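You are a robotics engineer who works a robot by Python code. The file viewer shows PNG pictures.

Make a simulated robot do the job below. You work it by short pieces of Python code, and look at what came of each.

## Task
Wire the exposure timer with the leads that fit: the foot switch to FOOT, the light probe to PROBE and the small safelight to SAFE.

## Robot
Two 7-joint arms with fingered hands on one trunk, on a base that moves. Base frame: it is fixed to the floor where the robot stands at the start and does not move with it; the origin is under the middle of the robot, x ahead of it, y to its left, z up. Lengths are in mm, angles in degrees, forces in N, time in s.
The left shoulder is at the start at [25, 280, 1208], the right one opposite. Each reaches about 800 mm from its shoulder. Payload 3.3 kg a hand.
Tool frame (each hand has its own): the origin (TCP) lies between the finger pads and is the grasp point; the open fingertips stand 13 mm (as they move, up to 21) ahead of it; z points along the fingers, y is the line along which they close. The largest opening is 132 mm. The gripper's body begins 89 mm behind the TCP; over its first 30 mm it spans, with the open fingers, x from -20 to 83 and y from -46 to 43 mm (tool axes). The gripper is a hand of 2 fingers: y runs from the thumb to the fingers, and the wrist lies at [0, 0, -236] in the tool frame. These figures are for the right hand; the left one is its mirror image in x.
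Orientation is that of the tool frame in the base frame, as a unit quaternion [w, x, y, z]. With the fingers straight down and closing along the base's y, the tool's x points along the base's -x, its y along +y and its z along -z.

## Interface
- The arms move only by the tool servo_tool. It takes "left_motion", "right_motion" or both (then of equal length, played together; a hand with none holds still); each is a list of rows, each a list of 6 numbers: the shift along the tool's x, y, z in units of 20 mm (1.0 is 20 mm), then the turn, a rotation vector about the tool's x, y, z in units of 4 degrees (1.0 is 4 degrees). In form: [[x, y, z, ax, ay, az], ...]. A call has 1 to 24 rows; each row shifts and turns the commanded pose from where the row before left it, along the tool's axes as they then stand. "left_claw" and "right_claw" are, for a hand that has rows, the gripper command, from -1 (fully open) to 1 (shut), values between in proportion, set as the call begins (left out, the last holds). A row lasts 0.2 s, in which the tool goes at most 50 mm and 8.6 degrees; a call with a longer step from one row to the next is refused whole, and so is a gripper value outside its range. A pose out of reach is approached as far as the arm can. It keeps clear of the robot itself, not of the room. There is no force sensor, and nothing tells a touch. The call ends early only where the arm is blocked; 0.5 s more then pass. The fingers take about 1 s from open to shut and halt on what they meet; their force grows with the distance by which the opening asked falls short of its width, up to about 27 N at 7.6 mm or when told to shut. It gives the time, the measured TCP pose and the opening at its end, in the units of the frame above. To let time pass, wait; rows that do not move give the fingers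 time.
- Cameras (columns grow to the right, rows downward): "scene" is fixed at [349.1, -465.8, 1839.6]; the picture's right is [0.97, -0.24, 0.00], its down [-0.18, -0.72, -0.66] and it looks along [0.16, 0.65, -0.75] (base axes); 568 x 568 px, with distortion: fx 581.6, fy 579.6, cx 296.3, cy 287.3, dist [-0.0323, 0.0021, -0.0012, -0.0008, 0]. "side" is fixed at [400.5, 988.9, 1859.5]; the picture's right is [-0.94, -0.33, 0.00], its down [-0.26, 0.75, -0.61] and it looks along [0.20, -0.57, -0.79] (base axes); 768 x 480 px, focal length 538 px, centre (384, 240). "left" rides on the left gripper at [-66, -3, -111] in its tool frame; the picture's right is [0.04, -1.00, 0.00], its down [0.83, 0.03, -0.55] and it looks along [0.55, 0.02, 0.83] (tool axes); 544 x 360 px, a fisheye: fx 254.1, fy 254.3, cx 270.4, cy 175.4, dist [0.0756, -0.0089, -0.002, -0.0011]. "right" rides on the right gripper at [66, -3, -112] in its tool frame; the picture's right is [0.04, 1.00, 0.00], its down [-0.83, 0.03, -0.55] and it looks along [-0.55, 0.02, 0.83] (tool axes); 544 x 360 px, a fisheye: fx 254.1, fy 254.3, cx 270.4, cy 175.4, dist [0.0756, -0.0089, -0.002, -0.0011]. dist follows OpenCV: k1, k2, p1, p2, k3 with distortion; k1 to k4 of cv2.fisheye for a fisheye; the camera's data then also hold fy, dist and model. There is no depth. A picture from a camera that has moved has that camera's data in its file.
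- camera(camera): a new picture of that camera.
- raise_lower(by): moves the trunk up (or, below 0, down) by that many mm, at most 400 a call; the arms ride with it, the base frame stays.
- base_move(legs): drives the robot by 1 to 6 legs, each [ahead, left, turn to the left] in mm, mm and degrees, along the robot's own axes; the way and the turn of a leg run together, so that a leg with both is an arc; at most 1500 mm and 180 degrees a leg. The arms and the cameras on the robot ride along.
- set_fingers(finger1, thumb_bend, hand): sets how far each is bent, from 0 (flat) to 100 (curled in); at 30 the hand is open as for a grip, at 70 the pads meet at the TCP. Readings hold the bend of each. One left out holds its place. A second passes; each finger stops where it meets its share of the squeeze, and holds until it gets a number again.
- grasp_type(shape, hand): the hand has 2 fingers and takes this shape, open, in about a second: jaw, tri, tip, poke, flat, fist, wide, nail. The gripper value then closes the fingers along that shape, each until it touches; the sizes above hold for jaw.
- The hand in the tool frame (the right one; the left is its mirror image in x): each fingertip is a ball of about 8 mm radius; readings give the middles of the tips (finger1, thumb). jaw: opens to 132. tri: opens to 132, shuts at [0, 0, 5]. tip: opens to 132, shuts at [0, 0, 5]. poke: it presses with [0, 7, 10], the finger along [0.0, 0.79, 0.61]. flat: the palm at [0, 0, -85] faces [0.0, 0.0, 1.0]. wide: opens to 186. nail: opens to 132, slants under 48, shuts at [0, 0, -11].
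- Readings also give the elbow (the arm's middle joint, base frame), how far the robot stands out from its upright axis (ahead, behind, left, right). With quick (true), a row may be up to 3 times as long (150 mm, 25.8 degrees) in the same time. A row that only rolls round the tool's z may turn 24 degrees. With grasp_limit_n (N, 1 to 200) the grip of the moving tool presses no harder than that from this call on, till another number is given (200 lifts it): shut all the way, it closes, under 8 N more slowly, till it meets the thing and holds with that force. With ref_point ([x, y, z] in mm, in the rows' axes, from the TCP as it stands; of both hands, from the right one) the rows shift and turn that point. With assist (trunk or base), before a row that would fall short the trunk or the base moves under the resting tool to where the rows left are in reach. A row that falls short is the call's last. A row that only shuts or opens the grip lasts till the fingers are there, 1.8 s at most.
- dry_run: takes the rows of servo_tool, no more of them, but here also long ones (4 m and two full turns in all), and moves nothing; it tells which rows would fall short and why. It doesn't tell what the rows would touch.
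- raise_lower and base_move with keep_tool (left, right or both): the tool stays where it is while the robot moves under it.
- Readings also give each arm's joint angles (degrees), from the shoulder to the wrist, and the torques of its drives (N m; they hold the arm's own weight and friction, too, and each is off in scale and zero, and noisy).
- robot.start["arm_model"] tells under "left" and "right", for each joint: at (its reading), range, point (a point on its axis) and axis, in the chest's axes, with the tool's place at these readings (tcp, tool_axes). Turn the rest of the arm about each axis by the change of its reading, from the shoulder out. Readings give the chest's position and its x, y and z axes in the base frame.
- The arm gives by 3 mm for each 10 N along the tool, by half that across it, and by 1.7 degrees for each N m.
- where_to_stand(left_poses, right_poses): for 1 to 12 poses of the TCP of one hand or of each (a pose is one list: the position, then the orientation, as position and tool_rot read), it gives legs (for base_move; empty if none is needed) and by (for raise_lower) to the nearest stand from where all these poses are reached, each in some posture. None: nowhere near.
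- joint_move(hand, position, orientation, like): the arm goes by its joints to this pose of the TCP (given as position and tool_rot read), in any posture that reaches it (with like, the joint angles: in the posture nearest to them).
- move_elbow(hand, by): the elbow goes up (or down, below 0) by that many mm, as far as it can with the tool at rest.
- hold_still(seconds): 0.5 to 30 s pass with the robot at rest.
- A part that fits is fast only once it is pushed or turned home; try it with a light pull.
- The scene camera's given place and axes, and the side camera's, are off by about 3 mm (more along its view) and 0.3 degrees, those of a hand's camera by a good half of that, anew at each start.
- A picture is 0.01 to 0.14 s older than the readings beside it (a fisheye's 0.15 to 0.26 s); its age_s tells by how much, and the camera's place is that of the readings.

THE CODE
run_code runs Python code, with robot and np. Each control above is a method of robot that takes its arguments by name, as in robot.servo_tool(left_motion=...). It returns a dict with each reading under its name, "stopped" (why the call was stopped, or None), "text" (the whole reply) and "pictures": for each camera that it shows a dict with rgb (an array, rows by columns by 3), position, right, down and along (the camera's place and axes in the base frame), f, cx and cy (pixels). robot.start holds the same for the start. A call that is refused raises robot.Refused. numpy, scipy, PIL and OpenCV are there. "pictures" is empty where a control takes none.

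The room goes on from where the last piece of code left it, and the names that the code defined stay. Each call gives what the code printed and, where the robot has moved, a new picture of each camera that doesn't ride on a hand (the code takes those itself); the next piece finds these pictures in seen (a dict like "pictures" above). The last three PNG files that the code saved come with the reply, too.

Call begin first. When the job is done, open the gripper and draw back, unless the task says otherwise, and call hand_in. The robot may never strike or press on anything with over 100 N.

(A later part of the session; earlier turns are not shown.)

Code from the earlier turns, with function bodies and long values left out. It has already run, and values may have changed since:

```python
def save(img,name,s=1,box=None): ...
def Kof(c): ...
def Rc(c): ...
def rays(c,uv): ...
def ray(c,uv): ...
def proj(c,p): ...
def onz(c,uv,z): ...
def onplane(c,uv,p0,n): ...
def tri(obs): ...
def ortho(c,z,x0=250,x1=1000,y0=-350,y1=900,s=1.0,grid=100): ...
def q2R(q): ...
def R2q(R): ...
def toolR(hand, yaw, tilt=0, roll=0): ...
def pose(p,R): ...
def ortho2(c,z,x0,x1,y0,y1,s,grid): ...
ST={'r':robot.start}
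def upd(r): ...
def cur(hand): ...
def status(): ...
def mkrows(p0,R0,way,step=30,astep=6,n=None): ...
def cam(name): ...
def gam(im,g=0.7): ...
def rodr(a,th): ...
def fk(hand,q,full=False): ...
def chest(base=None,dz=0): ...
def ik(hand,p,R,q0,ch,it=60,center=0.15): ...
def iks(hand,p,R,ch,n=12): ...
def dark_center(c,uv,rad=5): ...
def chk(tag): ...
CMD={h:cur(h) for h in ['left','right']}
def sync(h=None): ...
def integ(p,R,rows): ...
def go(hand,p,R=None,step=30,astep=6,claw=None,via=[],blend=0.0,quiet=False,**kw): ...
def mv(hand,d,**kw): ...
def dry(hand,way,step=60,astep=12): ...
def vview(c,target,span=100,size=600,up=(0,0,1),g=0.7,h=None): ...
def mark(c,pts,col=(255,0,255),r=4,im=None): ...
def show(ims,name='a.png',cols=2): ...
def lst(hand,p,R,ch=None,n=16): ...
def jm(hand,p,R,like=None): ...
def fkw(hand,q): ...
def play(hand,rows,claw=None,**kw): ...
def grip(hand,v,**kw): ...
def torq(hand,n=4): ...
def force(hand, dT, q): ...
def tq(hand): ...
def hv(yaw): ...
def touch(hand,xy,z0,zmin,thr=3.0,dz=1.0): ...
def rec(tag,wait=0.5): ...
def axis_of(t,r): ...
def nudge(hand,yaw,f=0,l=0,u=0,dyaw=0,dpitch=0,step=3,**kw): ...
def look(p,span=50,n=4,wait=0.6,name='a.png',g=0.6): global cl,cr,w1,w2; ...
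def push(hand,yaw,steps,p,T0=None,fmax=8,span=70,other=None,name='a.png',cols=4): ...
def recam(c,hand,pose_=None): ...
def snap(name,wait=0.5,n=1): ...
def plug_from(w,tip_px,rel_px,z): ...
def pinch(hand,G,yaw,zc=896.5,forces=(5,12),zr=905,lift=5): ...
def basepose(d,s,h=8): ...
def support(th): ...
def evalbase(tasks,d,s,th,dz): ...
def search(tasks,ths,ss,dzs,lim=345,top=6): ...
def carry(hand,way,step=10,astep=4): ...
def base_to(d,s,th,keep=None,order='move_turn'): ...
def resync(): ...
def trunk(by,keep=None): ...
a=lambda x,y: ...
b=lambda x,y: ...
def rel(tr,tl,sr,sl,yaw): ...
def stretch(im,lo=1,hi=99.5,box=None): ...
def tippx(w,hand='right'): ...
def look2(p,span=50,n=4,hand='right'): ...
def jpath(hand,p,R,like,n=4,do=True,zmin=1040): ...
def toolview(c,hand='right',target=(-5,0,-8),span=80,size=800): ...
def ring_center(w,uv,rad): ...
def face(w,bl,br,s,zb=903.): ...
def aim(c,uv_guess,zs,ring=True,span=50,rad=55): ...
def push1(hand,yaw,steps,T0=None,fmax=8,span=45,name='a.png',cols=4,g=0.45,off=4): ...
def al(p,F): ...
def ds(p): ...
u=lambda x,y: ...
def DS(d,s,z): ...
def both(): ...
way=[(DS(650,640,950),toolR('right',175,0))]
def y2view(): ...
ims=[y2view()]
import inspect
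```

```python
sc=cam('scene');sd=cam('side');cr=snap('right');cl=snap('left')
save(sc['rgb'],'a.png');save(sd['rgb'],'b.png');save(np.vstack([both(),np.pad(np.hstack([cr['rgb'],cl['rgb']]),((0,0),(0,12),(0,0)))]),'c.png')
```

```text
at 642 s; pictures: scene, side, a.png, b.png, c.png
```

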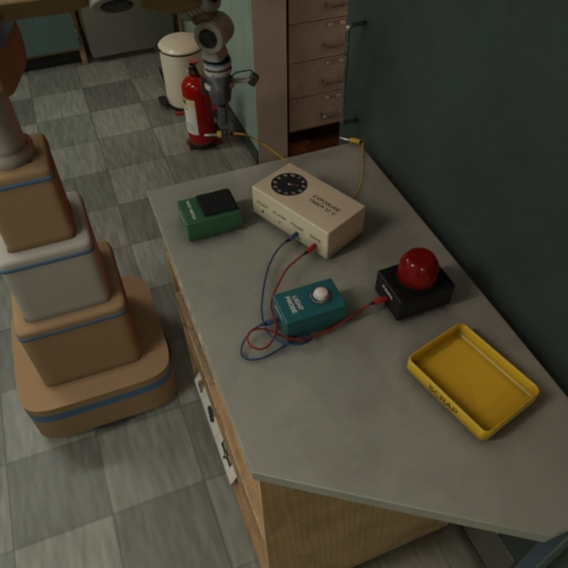

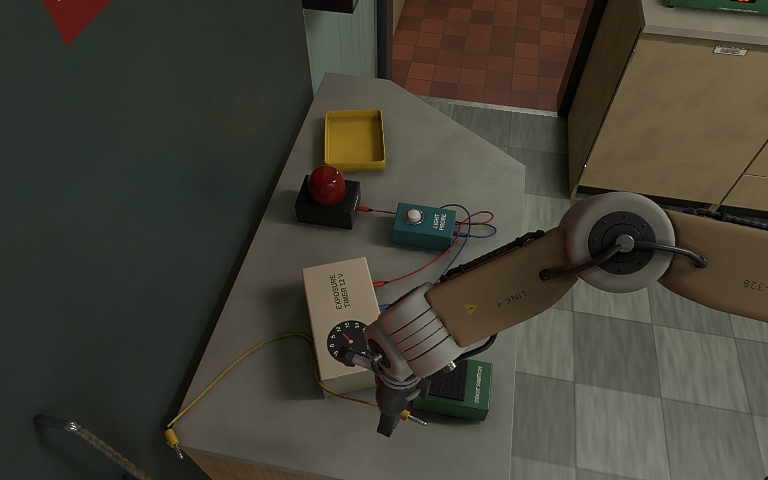

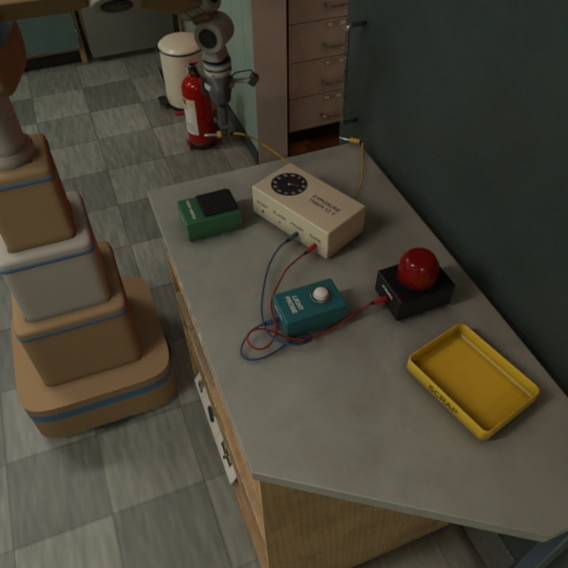

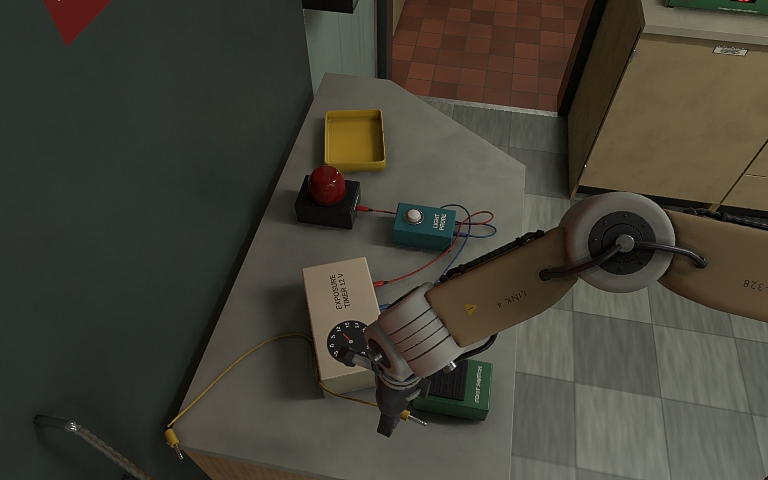

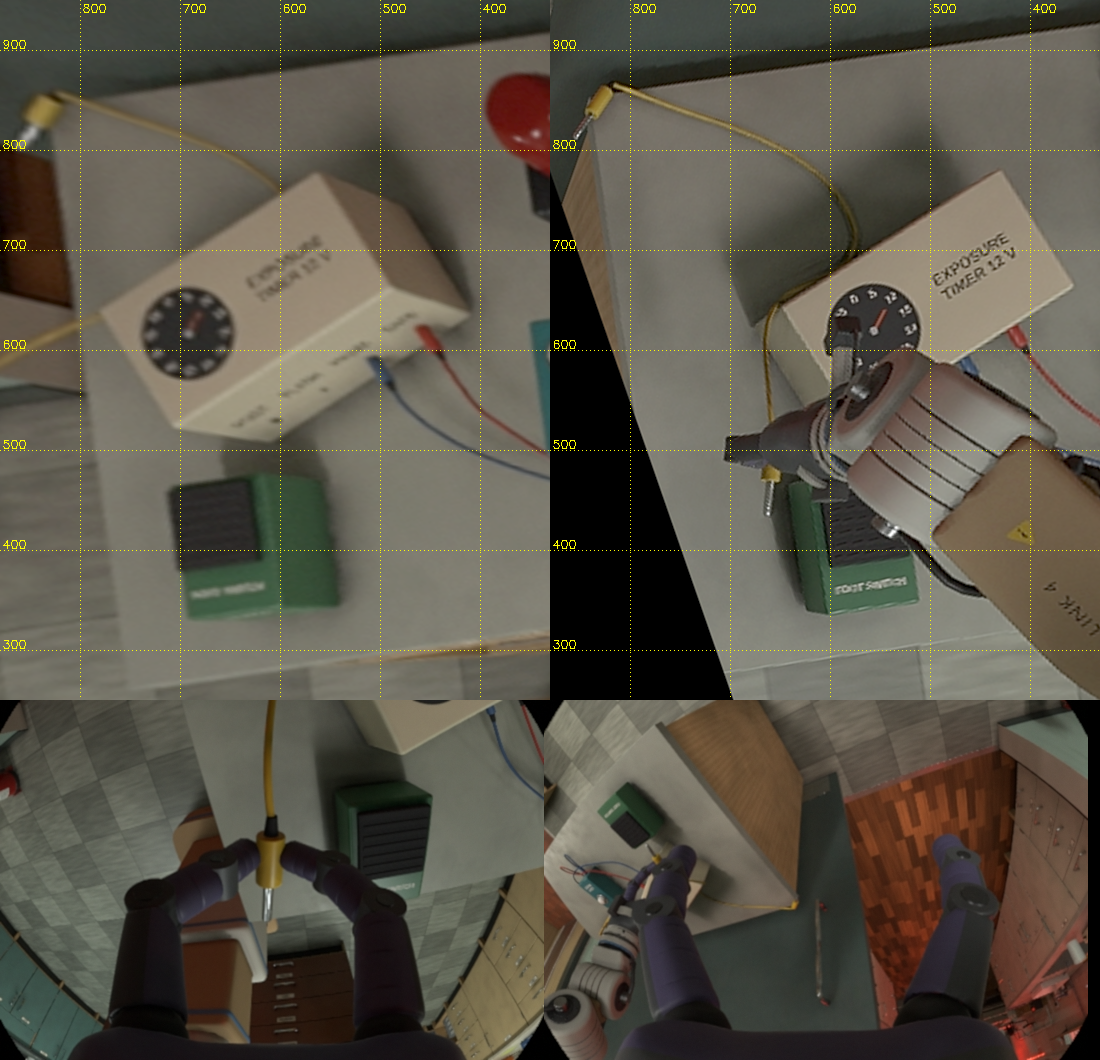

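```python
P=[848,830,907]
show([vview(sc,P,160,450),vview(sd,P,160,450),vview(cl,P,160,450)],'a.png',3)
```

```text
at 642 s; pictures: a.png
```

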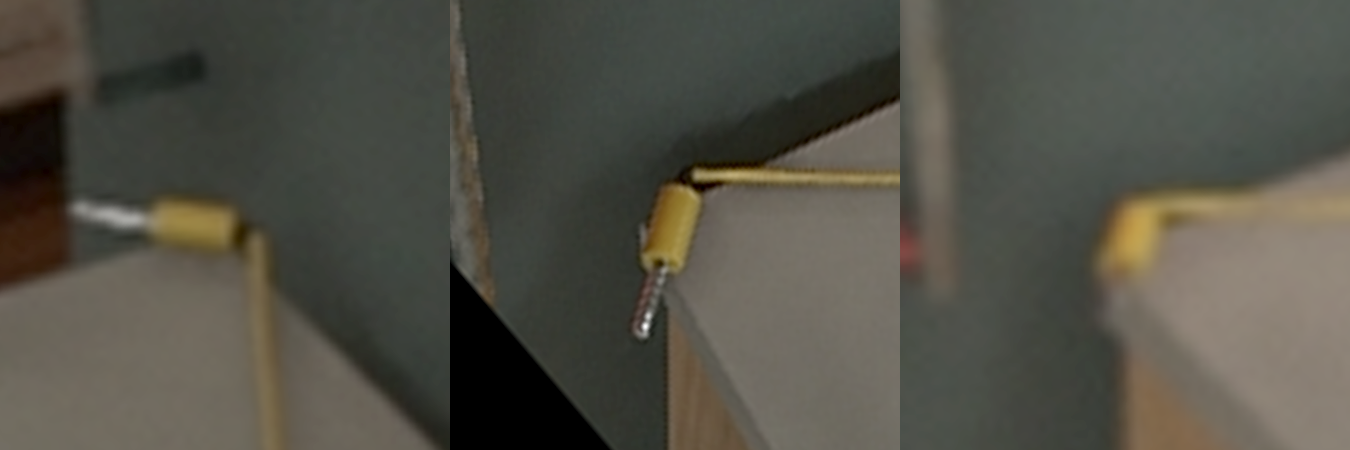

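```python
resync()
R=CMD['right'][1]
way=[(DS(550,605,1070),R),(DS(530,565,1070),R),(DS(510,520,1070),R),(DS(480,460,1070),R),(DS(450,400,1070),R)]
print(dry('right',way))
ims=[]
for p,R_ in way[:2]:
    go('right',p,R_,step=5); ims.append(y2view())
save(np.hstack(ims),'a.png'); status()
```

```text
7 rows: every row is in reach
True
right at [ 459.6  674.5 1068.9] err [-0.85 -1.16 -1.1 ] rot err [0. 0. 0.] w 11.1
right at [ 446.   632.6 1071.1] err [-0.21 -0.66  1.1 ] rot err [ 0.11 -0.01 -0.  ] w 11.1
left [ 367.2 1042.3 1280.1] z [ 0.2  -0.06 -0.98] x [ 0.94 -0.26  0.21] w 130.7 q [114.2, 7.4, -94.4, 83.7, -83.9, 14.2, 54.4] elb [184.9, 1225.8, 1560.9]
right [ 446.   632.6 1071.1] z [ 0.  0. -1.] x [ 1.   -0.09 -0.  ] w 11.1 q [97.6, 30.3, -125.0, 73.2, -61.5, 14.7, -122.0] elb [275.7, 535.5, 1463.8]
base [-58.2, 899.5, 8.2] chest [-53.6, 899.0, 1442.4] trunk [-727.0, 34.0] t 647.2 stopped None
at 647 s; pictures: scene, side, a.png
```

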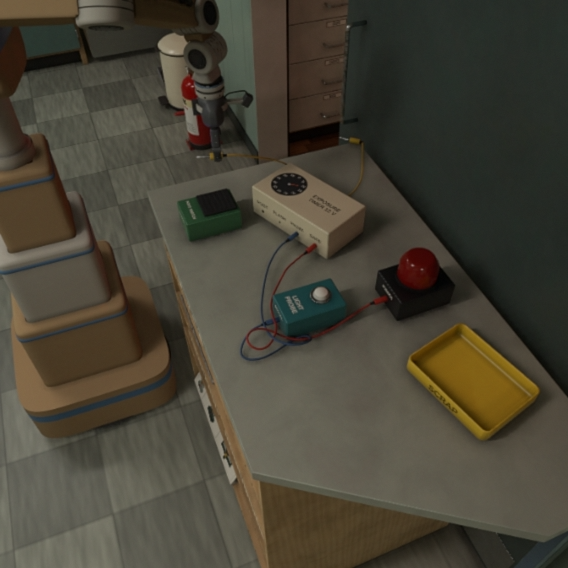

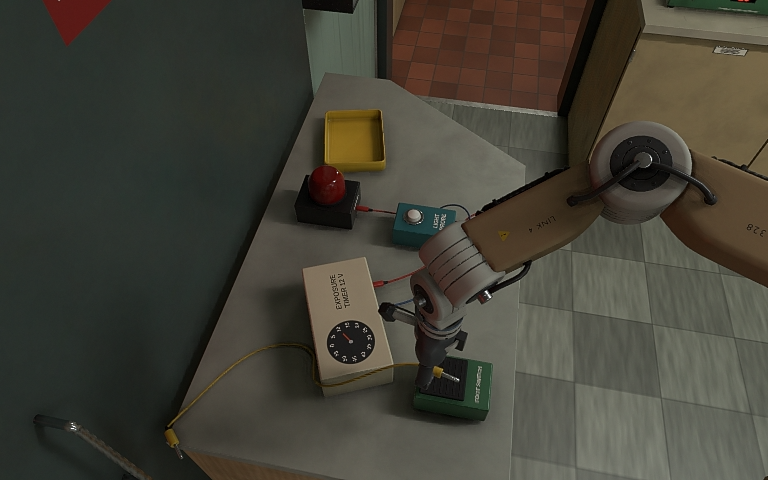

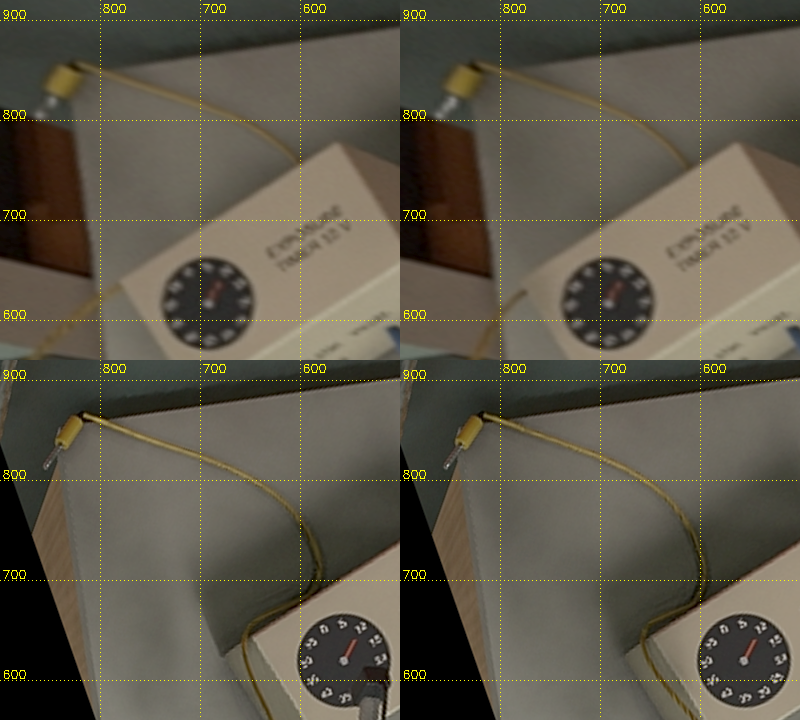

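```python
ims=[]
for p in [DS(520,520,1070),DS(510,470,1070),DS(500,420,1070)]:
    go('right',p,R,step=6); ims.append(y2view())
save(np.hstack(ims),'a.png'); status()
```

```text
right at [ 442.1  584.2 1071.1] err [-0.47 -3.11  1.1 ] rot err [ 0.11 -0.01 -0.  ] w 11.2
right at [ 438.3  533.7 1069. ] err [-1.33 -2.7  -1.  ] rot err [ 0.11 -0.12 -0.  ] w 11.2
right at [ 436.6  481.1 1069.2] err [-0.08 -4.4  -0.8 ] rot err [ 0.11 -0.12 -0.  ] w 11.2
left [ 367.3 1042.5 1280. ] z [ 0.2  -0.06 -0.98] x [ 0.94 -0.26  0.21] w 130.7 q [115.0, 7.3, -94.2, 83.1, -84.4, 15.0, 53.8] elb [184.7, 1225.5, 1558.0]
right [ 436.6  481.1 1069.2] z [ 0.  0. -1.] x [ 1.   -0.09  0.  ] w 11.2 q [99.6, 46.8, -128.6, 67.3, -62.5, 17.7, -144.1] elb [239.8, 459.2, 1454.4]
base [-58.2, 899.5, 8.2] chest [-53.8, 898.2, 1435.7] trunk [-722.0, 39.0] t 654.8 stopped None
at 655 s; pictures: scene, side, a.png
```

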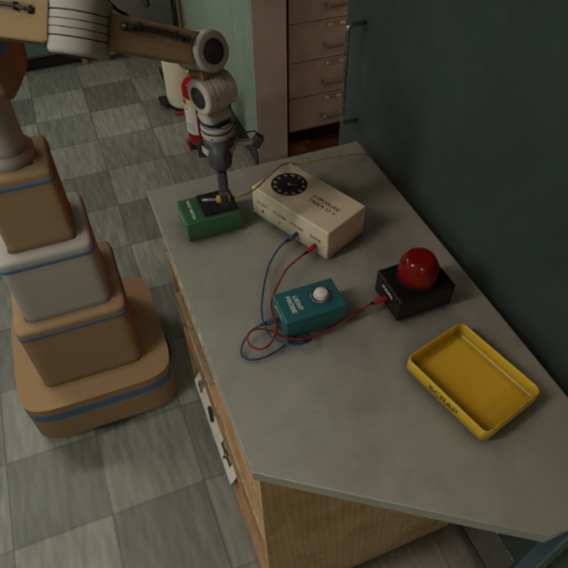

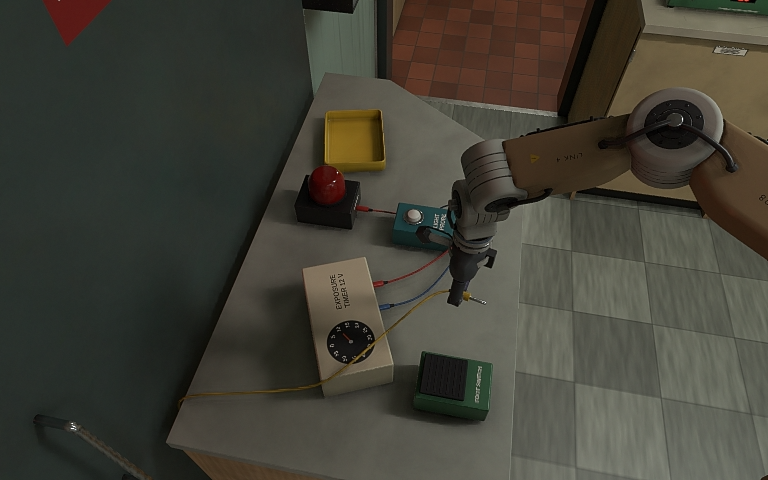

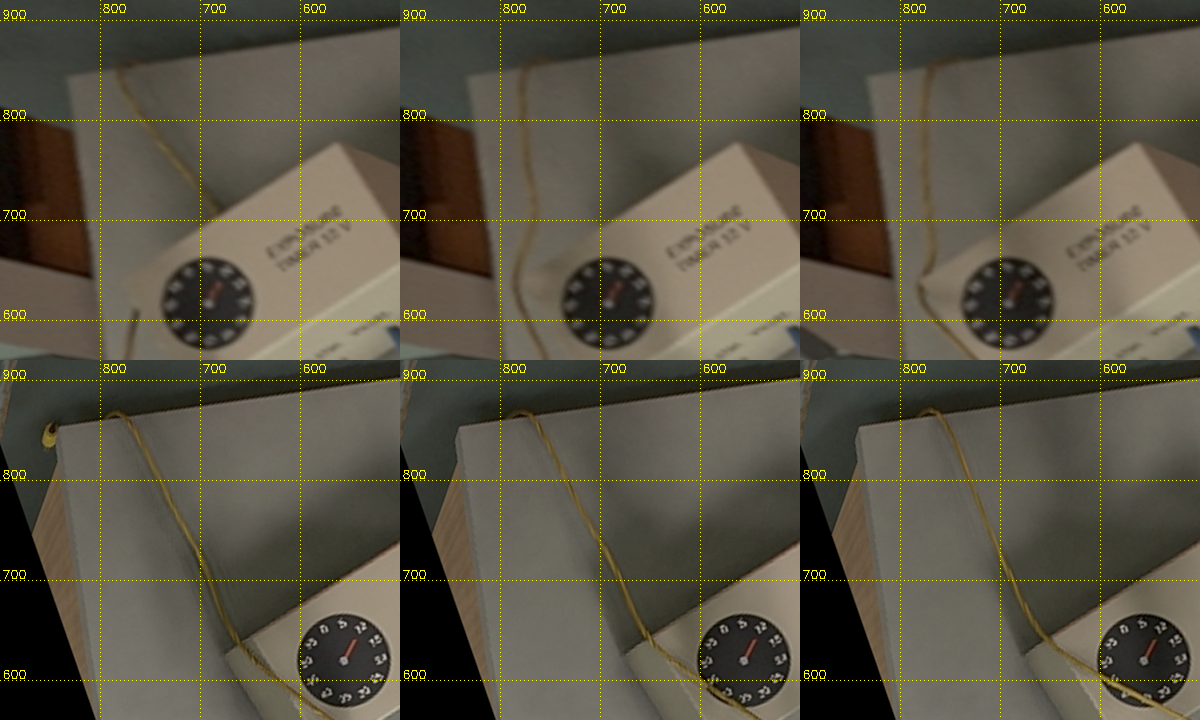

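```python
sc=cam('scene');sd=cam('side');cr=snap('right');cl=snap('left')
a=[ortho2(c,0,-1400,600,-400,1800,0.25,200) for c in (sc,sd,cr,cl)]
show(a,'a.png',2); show([cr,cl],'b.png')
```

```text
at 660 s; pictures: scene, side, a.png, b.png
```

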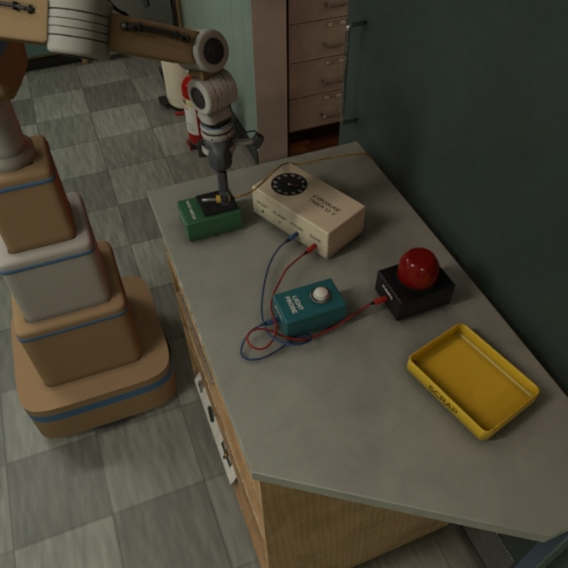

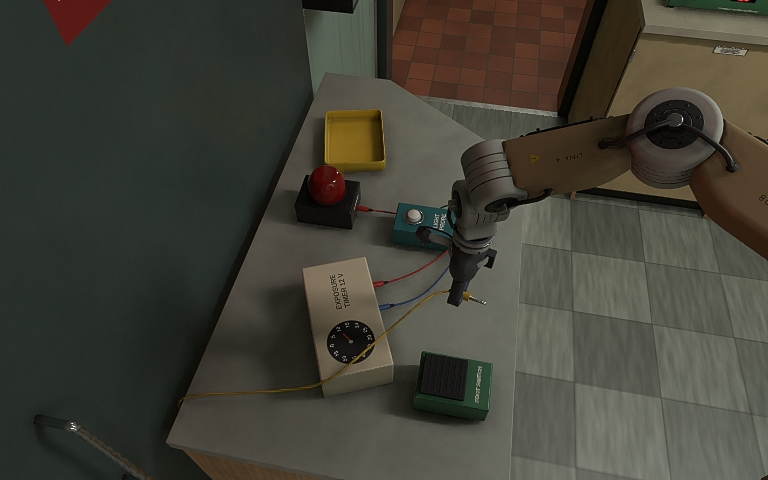

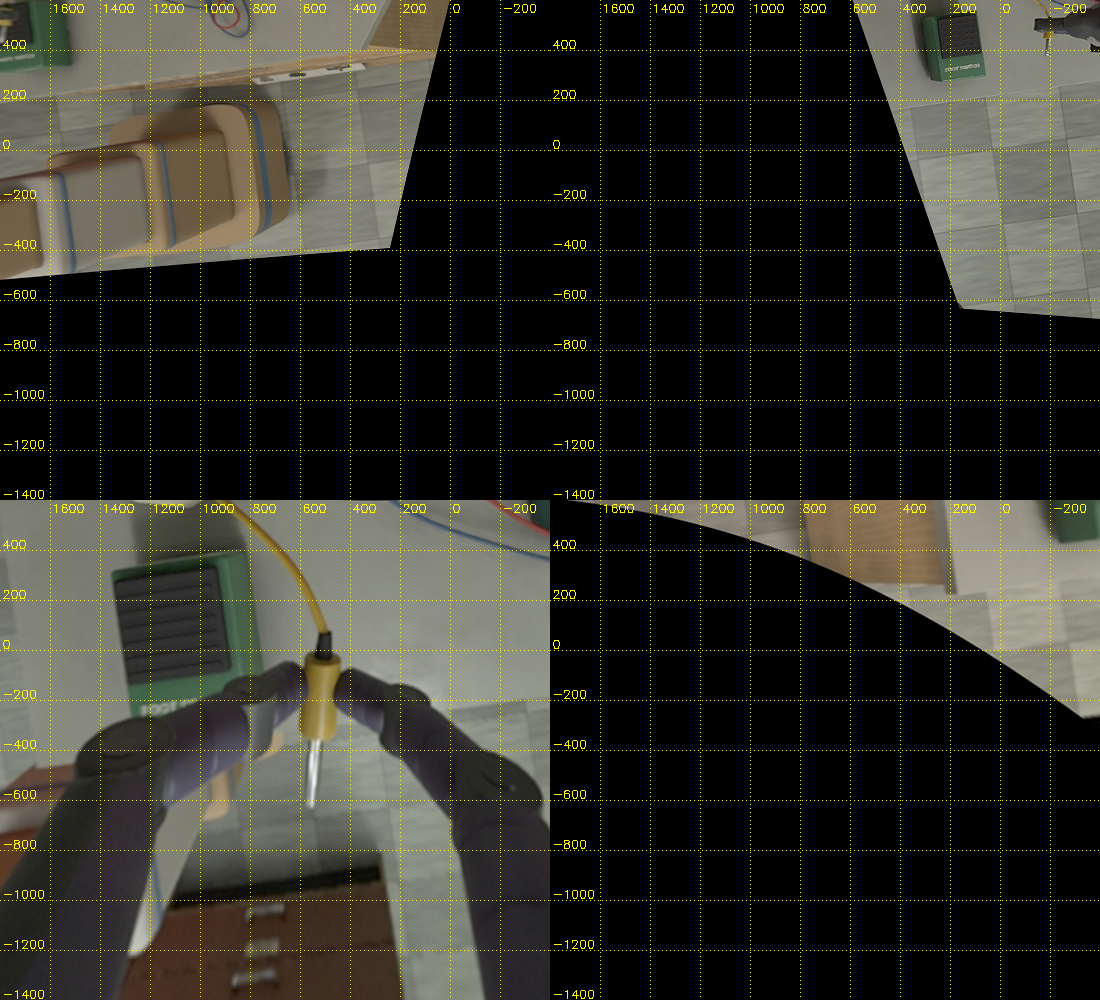

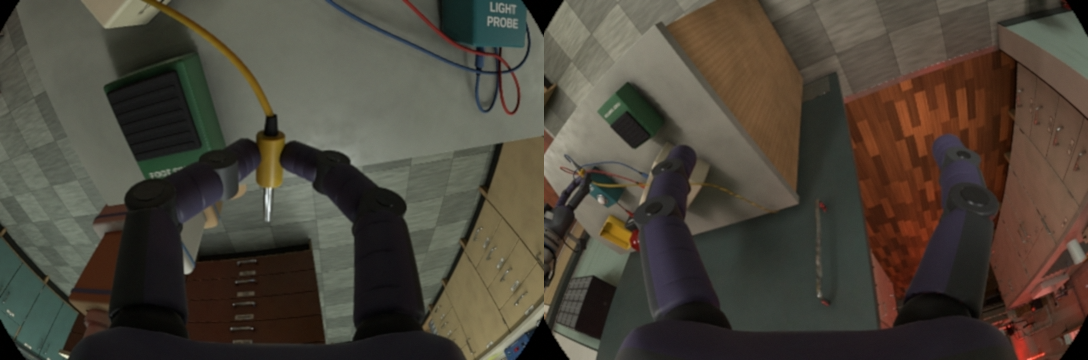

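```python
resync()
W=[(DS(520,520,1160),toolR('right',175)),(DS(545,590,1230),toolR('right',130)),(DS(560,610,1260),toolR('right',70)),(DS(580,625,1290),toolR('right',8,10)),
   (DS(680,640,1380),toolR('right',8,45)),(DS(760,640,1450),toolR('right',8,70)),(DS(780,640,1550),toolR('right',8,80)),(DS(760,640,1620),toolR('right',8,85)),(DS(620,630,1640),toolR('right',8,85)),(DS(600,630,1740),toolR('right',8,85)),(DS(540,420,1740),toolR('right',8,85))]
for k in (4,6,8,10,11): print(k,dry('right',W[:k]))
am=robot.start['arm_model']['right']
print([j['range'] for j in am['joints']] if isinstance(am,dict) and 'joints' in am else am)
print(ST['r']['text'])
```

```text
19 rows: every row is in reach
4 True
19 rows: every row is in reach
6 True
22 rows: every row is in reach
8 True
23 rows: every row is in reach
10 True
20 rows: every row is in reach
11 True
{'at': [153.46, -7.84, -101.93, 79.22, -83.78, 64.16, 83.76], 'range': [[-66.0, 170.0], [-23.0, 147.0], [-147.0, 147.0], [2.0, 144.0], [-84.0, 84.0], [-115.0, 115.0], [-172.0, 172.0]], 'point': [[16.7, -216.1, 0.5], [16.7, -282.2, 0.4], [55.1, -270.4, 78.0], [148.4, -215.4, 253.0], [200.8, -23.2, 270.9], [264.9, -30.0, 241.7], [266.4, -30.0, 186.7]], 'axis': [[0.0, -1.0, -0.0016], [0.8959, 0.0008, -0.4443], [0.4401, 0.135, 0.8877], [-0.8891, 0.2041, 0.4098], [0.4088, -0.0487, 0.9113], [0.1085, 0.9941, 0.0045], [0.027, 0.0016, -0.9996]], 'slides': [False, False, False, False, False, False, False], 'tcp': [271.3, -29.7, 5.5], 'tool_axes': [[-0.9996, -0.0001, -0.027], [-0.0002, 1.0, 0.0016], [0.027, 0.0016, -0.9996]]}
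time: 660.6
left_position: [367.2, 1042.5, 1280.0]
left_tool_rot: [0.015, 0.986, -0.131, 0.103]
left_width: 130.7
left_shape: jaw
left_bend: [30.0, 31.0]
left_fingertips: [[0.2, 74.2, 5.4], [-0.1, -73.5, 4.8]]
left_joint angles: [115.0, 7.3, -94.2, 83.1, -84.4, 15.0, 53.8]
left_joint torques: [12.4, 1.78, 5.17, -1.26, 0.14, 0.0, 0.02]
left_elbow: [184.7, 1225.5, 1558.0]
right_position: [436.6, 481.4, 1069.2]
right_tool_rot: [-0.001, 0.999, -0.046, 0.001]
right_width: 10.5
right_shape: jaw
right_bend: [68.0, 67.0]
right_fingertips: [[-0.4, 11.7, 5.3], [-0.1, -13.0, 3.8]]
right_joint angles: [99.6, 46.8, -128.6, 67.4, -62.5, 17.7, -144.1]
right_joint torques: [13.17, -0.82, 3.61, -1.5, -0.14, -0.04, 0.04]
right_elbow: [239.8, 459.2, 1454.4]
trunk travel left (down, up): [-717.0, 44.0]
robot x, y, heading: [-58.2, 899.5, 8.2]
stands out: [525.0, 309.0, 345.0, 552.0]
chest position: [-53.9, 898.2, 1435.7]
chest axes: [[0.9903, 0.139, -0.0045], [-0.139, 0.9903, 0.0016], [0.0047, -0.001, 1.0]]
at 661 s; pictures: scene, side
```

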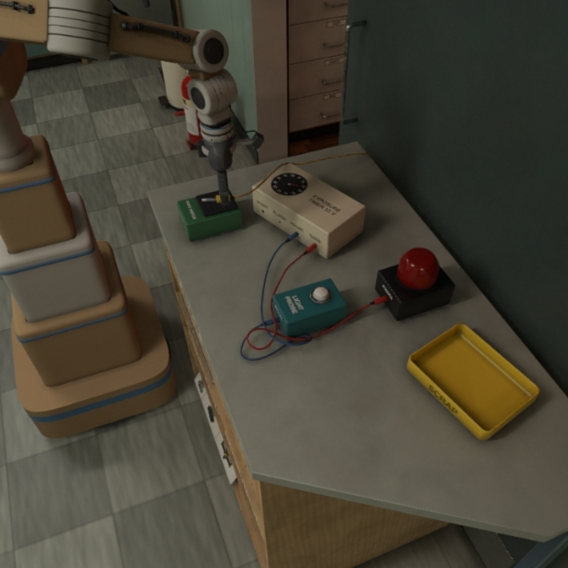

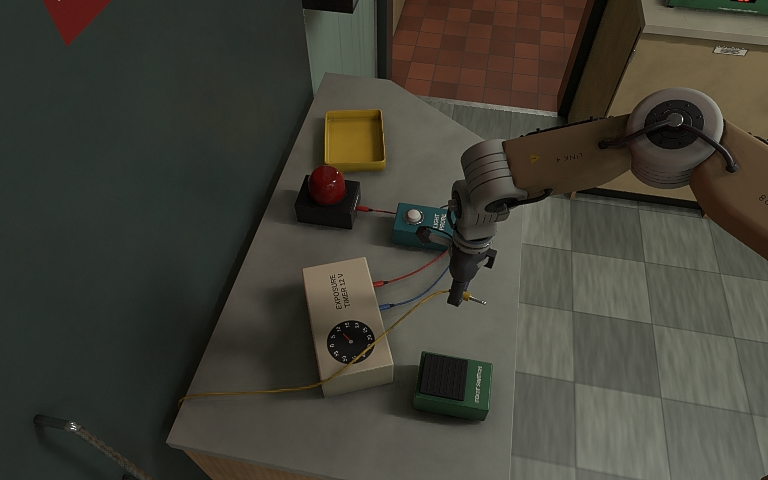

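```python
ok=carry('right',W[:2],step=10,astep=4)
a=cam('scene')['rgb']
ok=ok and carry('right',W[2:4],step=10,astep=4)
cr=snap('right'); save(a,'a.png'); save(cr['rgb'],'b.png'); status()
```

```text
right at [ 442.7  588.6 1163.5] err [0.13 1.29 3.5 ] rot err [ 0.23 -0.01 -0.27] w 10.4
right at [ 457.9  661.8 1231. ] err [0.32 1.69 1.  ] rot err [-0.1   0.05 -0.05] w 10.0
right at [ 468.8  683.4 1262.1] err [-0.85  1.4   2.1 ] rot err [0.19 0.13 0.05] w 9.8
right at [ 486.6  701.8 1289.6] err [-0.77  2.16 -0.4 ] rot err [-0.15  0.21  0.16] w 0.2
ABORT
left [ 367.1 1042.9 1280. ] z [ 0.2  -0.06 -0.98] x [ 0.94 -0.26  0.21] w 130.7 q [113.9, 7.4, -94.4, 83.8, -83.8, 13.9, 54.5] elb [185.9, 1226.9, 1560.9]
right [ 486.7  701.9 1289.6] z [ 0.17  0.02 -0.99] x [-0.98 -0.14 -0.17] w 0.2 q [123.0, 19.9, -121.7, 70.2, -75.5, 28.0, 47.5] elb [252.3, 582.6, 1585.5]
base [-58.2, 899.5, 8.2] chest [-53.3, 899.0, 1443.8] trunk [-725.0, 36.0] t 675.0 stopped None
at 675 s; pictures: scene, side, a.png, b.png
```

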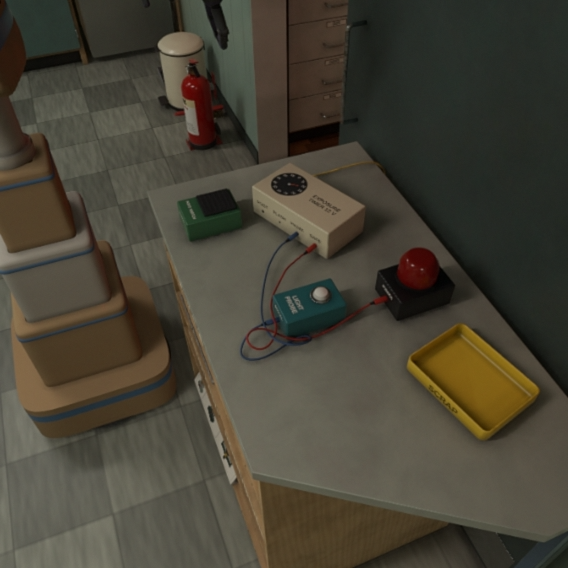

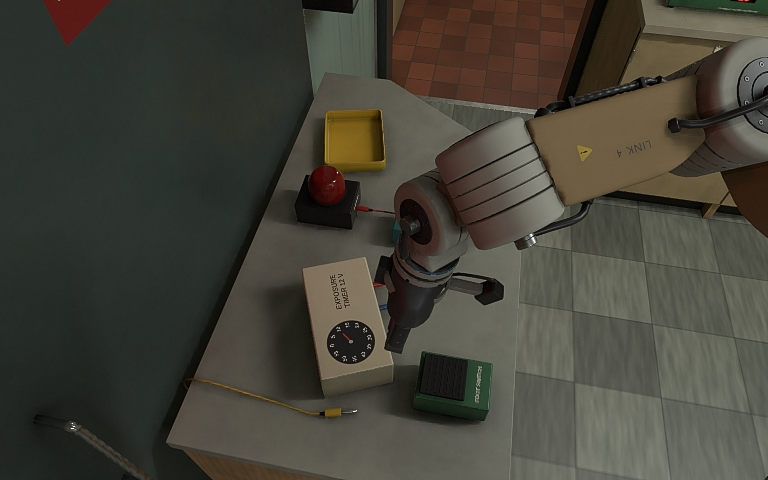

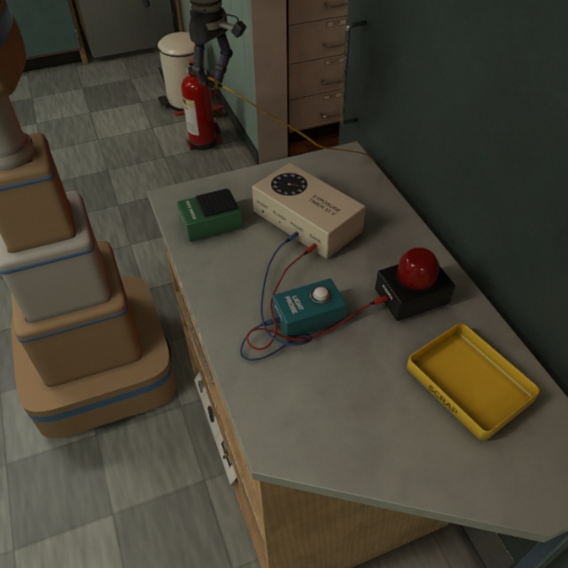

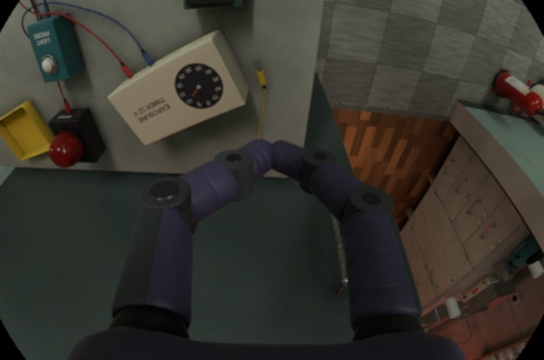

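```python
sd=cam('side'); cr=snap('right'); a1=ortho2(sd,907.5,520,900,620,800,2.0,20); b1=ortho2(cr,907.5,520,900,620,800,2.0,20)
upd(robot.hold_still(seconds=3)); sd2=cam('side'); a2=ortho2(sd2,907.5,520,900,620,800,2.0,20)
save(np.hstack([a1,a2,b1]),'a.png')
```

```text
at 679 s; pictures: scene, side, a.png
```

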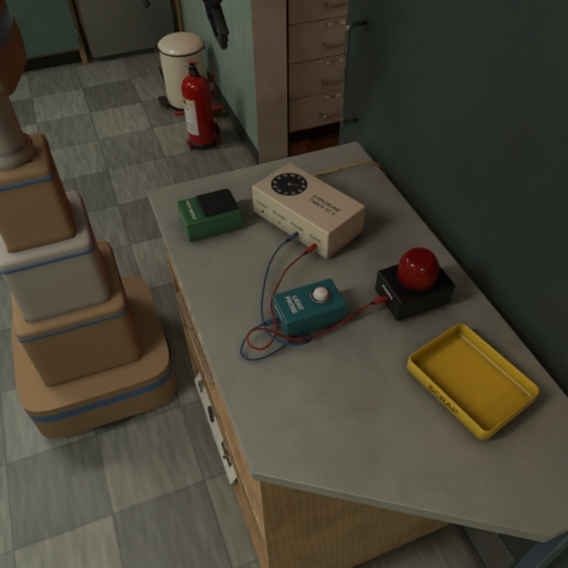

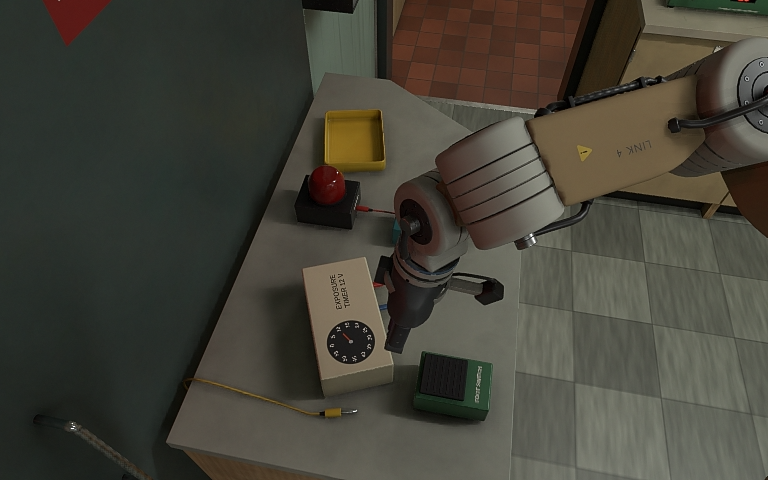

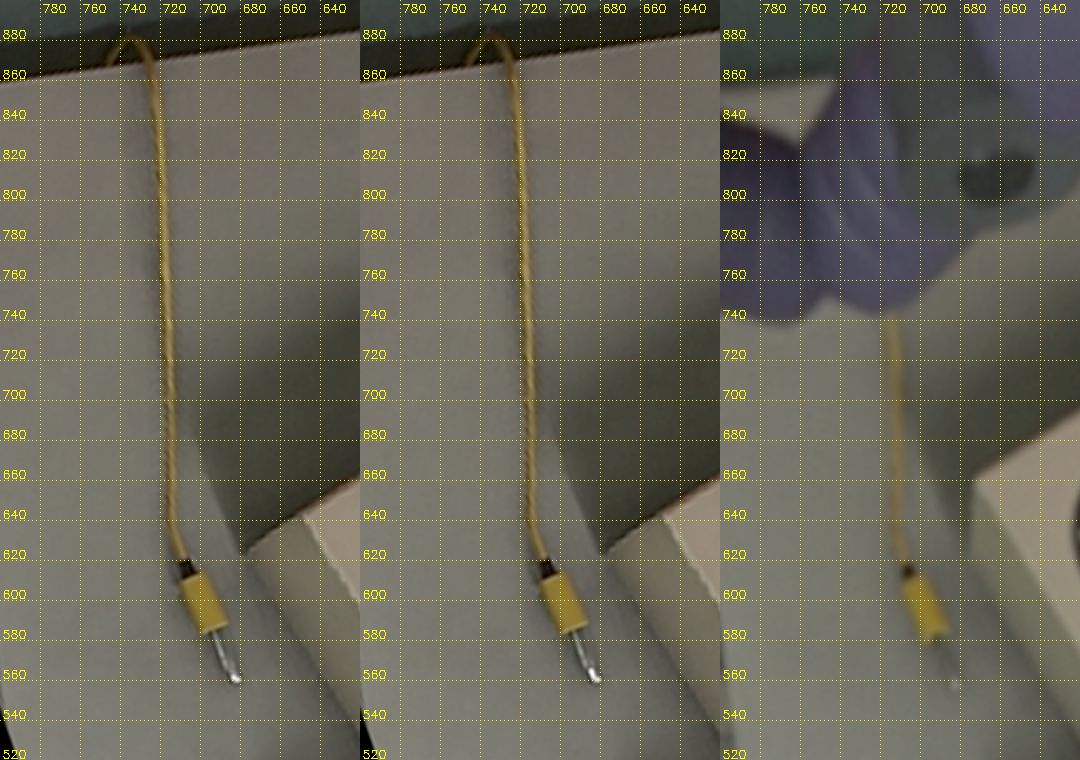

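```python
import linecache,re
print(pinch.__code__.co_filename, y2view.__code__.co_filename)
keys=[k for k in linecache.cache if k.startswith(pinch.__code__.co_filename[:5])]
print(len(keys))
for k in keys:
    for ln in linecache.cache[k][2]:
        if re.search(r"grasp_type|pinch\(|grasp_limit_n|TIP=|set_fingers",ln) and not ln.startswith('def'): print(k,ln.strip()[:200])
```

```text
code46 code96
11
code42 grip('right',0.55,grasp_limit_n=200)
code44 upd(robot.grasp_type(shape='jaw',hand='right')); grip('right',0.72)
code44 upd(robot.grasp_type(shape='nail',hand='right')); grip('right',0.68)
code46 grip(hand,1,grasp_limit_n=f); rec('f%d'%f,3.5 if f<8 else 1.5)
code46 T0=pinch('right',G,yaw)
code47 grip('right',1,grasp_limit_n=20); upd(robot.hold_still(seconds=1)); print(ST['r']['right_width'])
at 679 s; pictures: none, as the robot has not moved
```

```python
ims=[]
def tv(c,z=0,span=110):
    ct=recam(c,'right',(np.zeros(3),np.eye(3))); return vview(ct,[0,0,z],span,500,up=(0,0,-1),g=0.45)
resync()
grip('right',0.78,grasp_limit_n=200); ims.append(tv(snap('right',0.8,n=3),0))
upd(robot.grasp_type(shape='nail',hand='right')); grip('right',0.78); ims.append(tv(snap('right',0.8,n=3),-14))
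show(ims,'a.png',2)
sd=cam('side'); save(ortho2(sd,907.5,520,900,620,800,2.0,20),'b.png')
```

```text
right claw 0.78 w 14.8 [66.0, 66.0] [[0.0, 15.2, 5.3], [0.3, -15.3, 5.1]]
right claw 0.78 w 15.3 [72.0, 56.0] [[0.2, 14.5, -12.5], [0.6, -15.6, -11.8]]
at 686 s; pictures: scene, side, a.png, b.png
```

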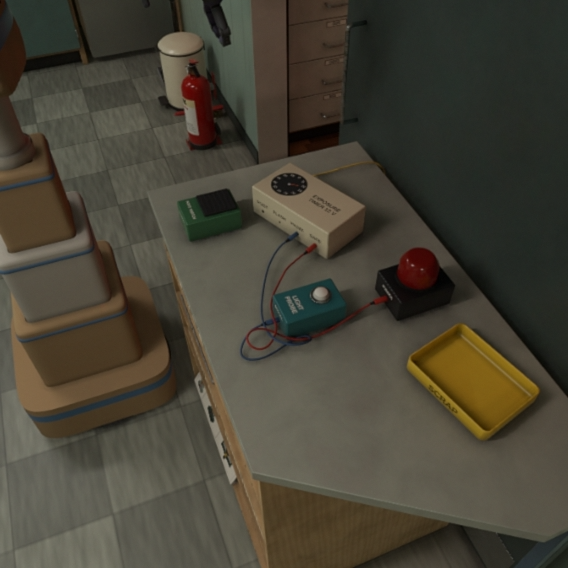

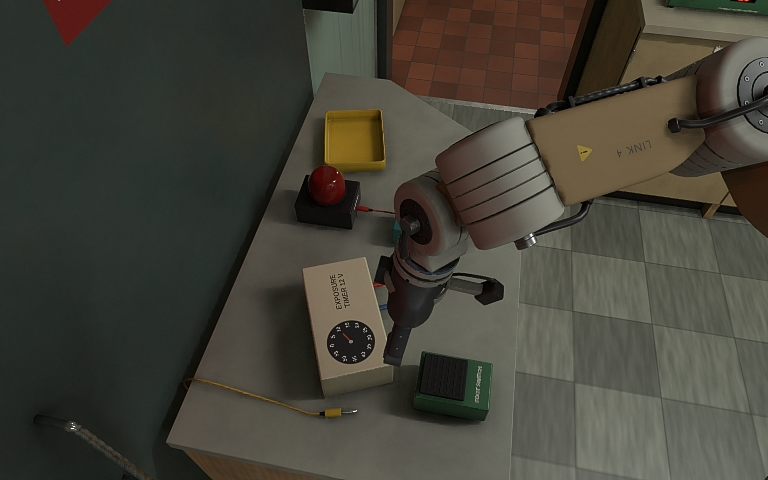

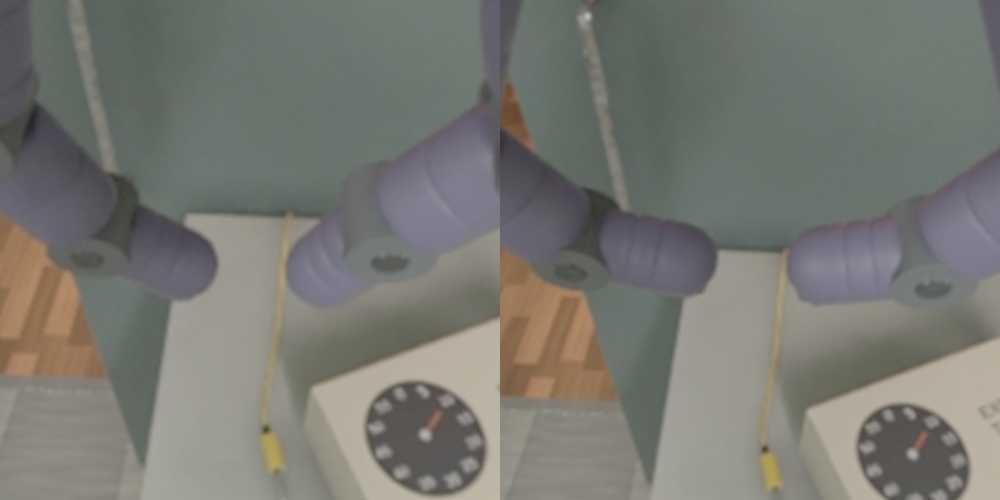

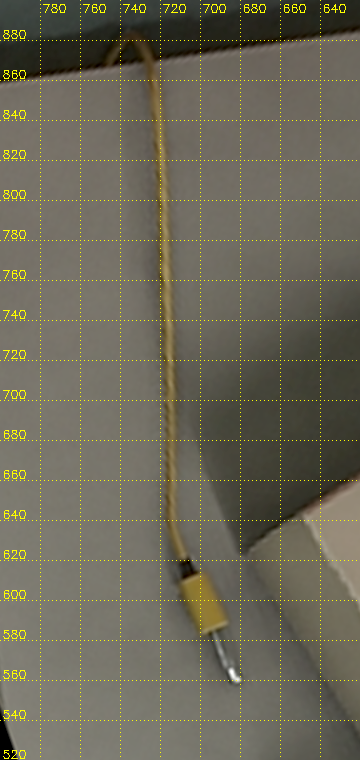

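```python
upd(robot.grasp_type(shape='jaw',hand='right')); grip('right',0.98,grasp_limit_n=10)
base_to(68,1005,0); base_to(260,1005,0)
q=ST['r']['right_joint angles']
N=hv(122.3); C0=np.array([620,677,0.])
Pp=C0+hv(212.3)*10+N*11+[0,0,914]
tasks=[('right',Pp,toolR('right',-57.7,22),q),('right',Pp+hv(98)*55,toolR('right',-57.7,22),q),('right',DS(690,665,896),toolR('right',190),[96,12,-130,56,-57,26,-130])]
for dz in (-60,-120,-180,-240):
    print(dz,evalbase(tasks,260,1005,0,dz))
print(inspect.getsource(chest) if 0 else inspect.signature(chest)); status()
```

```text
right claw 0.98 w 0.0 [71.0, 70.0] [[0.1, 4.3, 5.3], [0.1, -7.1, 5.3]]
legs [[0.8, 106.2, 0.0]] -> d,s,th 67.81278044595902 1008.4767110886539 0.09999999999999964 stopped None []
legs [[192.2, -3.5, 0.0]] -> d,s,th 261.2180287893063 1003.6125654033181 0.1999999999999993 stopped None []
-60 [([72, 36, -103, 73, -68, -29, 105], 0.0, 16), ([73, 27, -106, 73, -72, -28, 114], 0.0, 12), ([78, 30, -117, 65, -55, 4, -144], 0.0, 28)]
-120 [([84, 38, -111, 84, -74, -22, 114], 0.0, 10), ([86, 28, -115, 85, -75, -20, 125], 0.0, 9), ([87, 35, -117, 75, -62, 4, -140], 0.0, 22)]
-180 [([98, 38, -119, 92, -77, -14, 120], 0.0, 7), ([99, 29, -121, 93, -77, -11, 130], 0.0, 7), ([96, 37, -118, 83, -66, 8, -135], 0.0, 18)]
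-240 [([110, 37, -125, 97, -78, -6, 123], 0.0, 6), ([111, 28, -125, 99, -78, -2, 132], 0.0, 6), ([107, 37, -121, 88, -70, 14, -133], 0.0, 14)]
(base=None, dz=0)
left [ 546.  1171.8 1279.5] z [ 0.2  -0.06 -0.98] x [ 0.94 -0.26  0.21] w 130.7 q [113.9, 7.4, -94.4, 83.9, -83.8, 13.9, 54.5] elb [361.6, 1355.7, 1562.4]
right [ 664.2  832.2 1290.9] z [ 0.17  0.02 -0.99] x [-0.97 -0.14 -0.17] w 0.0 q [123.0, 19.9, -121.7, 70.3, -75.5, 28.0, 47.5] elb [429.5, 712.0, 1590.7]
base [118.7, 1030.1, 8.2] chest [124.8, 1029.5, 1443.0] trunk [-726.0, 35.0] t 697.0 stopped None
at 697 s; pictures: scene, side
```

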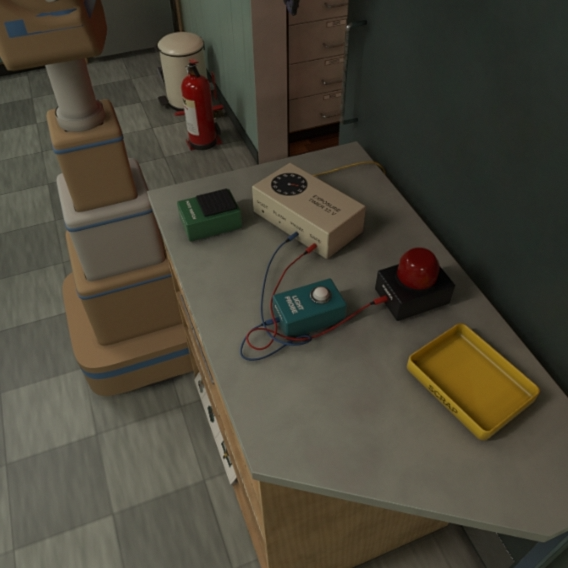

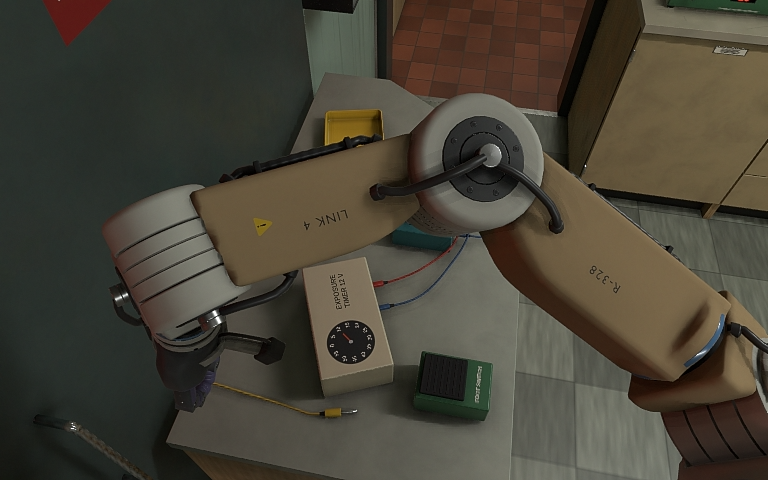

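```python
trunk(-80)
Rp=toolR('right',-57.7,22)
Ph=C0+hv(212.3)*10+N*45+[0,0,1010]
way=[(DS(740,680,1120),toolR('right',-25,15)),(Ph,Rp)]
if dry('right',way+[(Pp,Rp),(Pp+hv(98)*55,Rp)]):
    for p,R_ in way: go('right',p,R_,step=25,astep=6)
    c=snap('right',0.6,n=2); save(gam(c['rgb'],.7),'a.png'); save(ortho2(c,907.5,520,700,620,790,4.0,10),'b.png'); 
status()
```

```text
trunk [124.9, 1029.4, 1366.0] None
9 rows: every row is in reach
right at [ 638.1  776.6 1120.2] err [-0.06  0.23  0.2 ] rot err [-0.13 -0.15  0.06] w 0.0
right at [ 588.6  708.7 1012.6] err [ 1.1  -0.99  2.6 ] rot err [-0.01 -0.15 -0.32] w 0.0
left [ 545.4 1173.7 1200.3] z [ 0.2  -0.06 -0.98] x [ 0.94 -0.26  0.21] w 130.7 q [114.4, 7.3, -94.2, 83.5, -84.1, 14.3, 54.2] elb [362.4, 1357.4, 1480.8]
right [ 588.7  708.9 1012.4] z [ 0.2  -0.32 -0.93] x [-0.5   0.78 -0.37] w 0.0 q [102.9, 32.8, -127.2, 99.5, -72.9, -11.1, 131.5] elb [448.2, 653.8, 1402.8]
base [118.6, 1030.1, 8.2] chest [124.9, 1027.7, 1361.1] trunk [-646.0, 115.0] t 703.6 stopped None
at 704 s; pictures: scene, side, a.png, b.png
```

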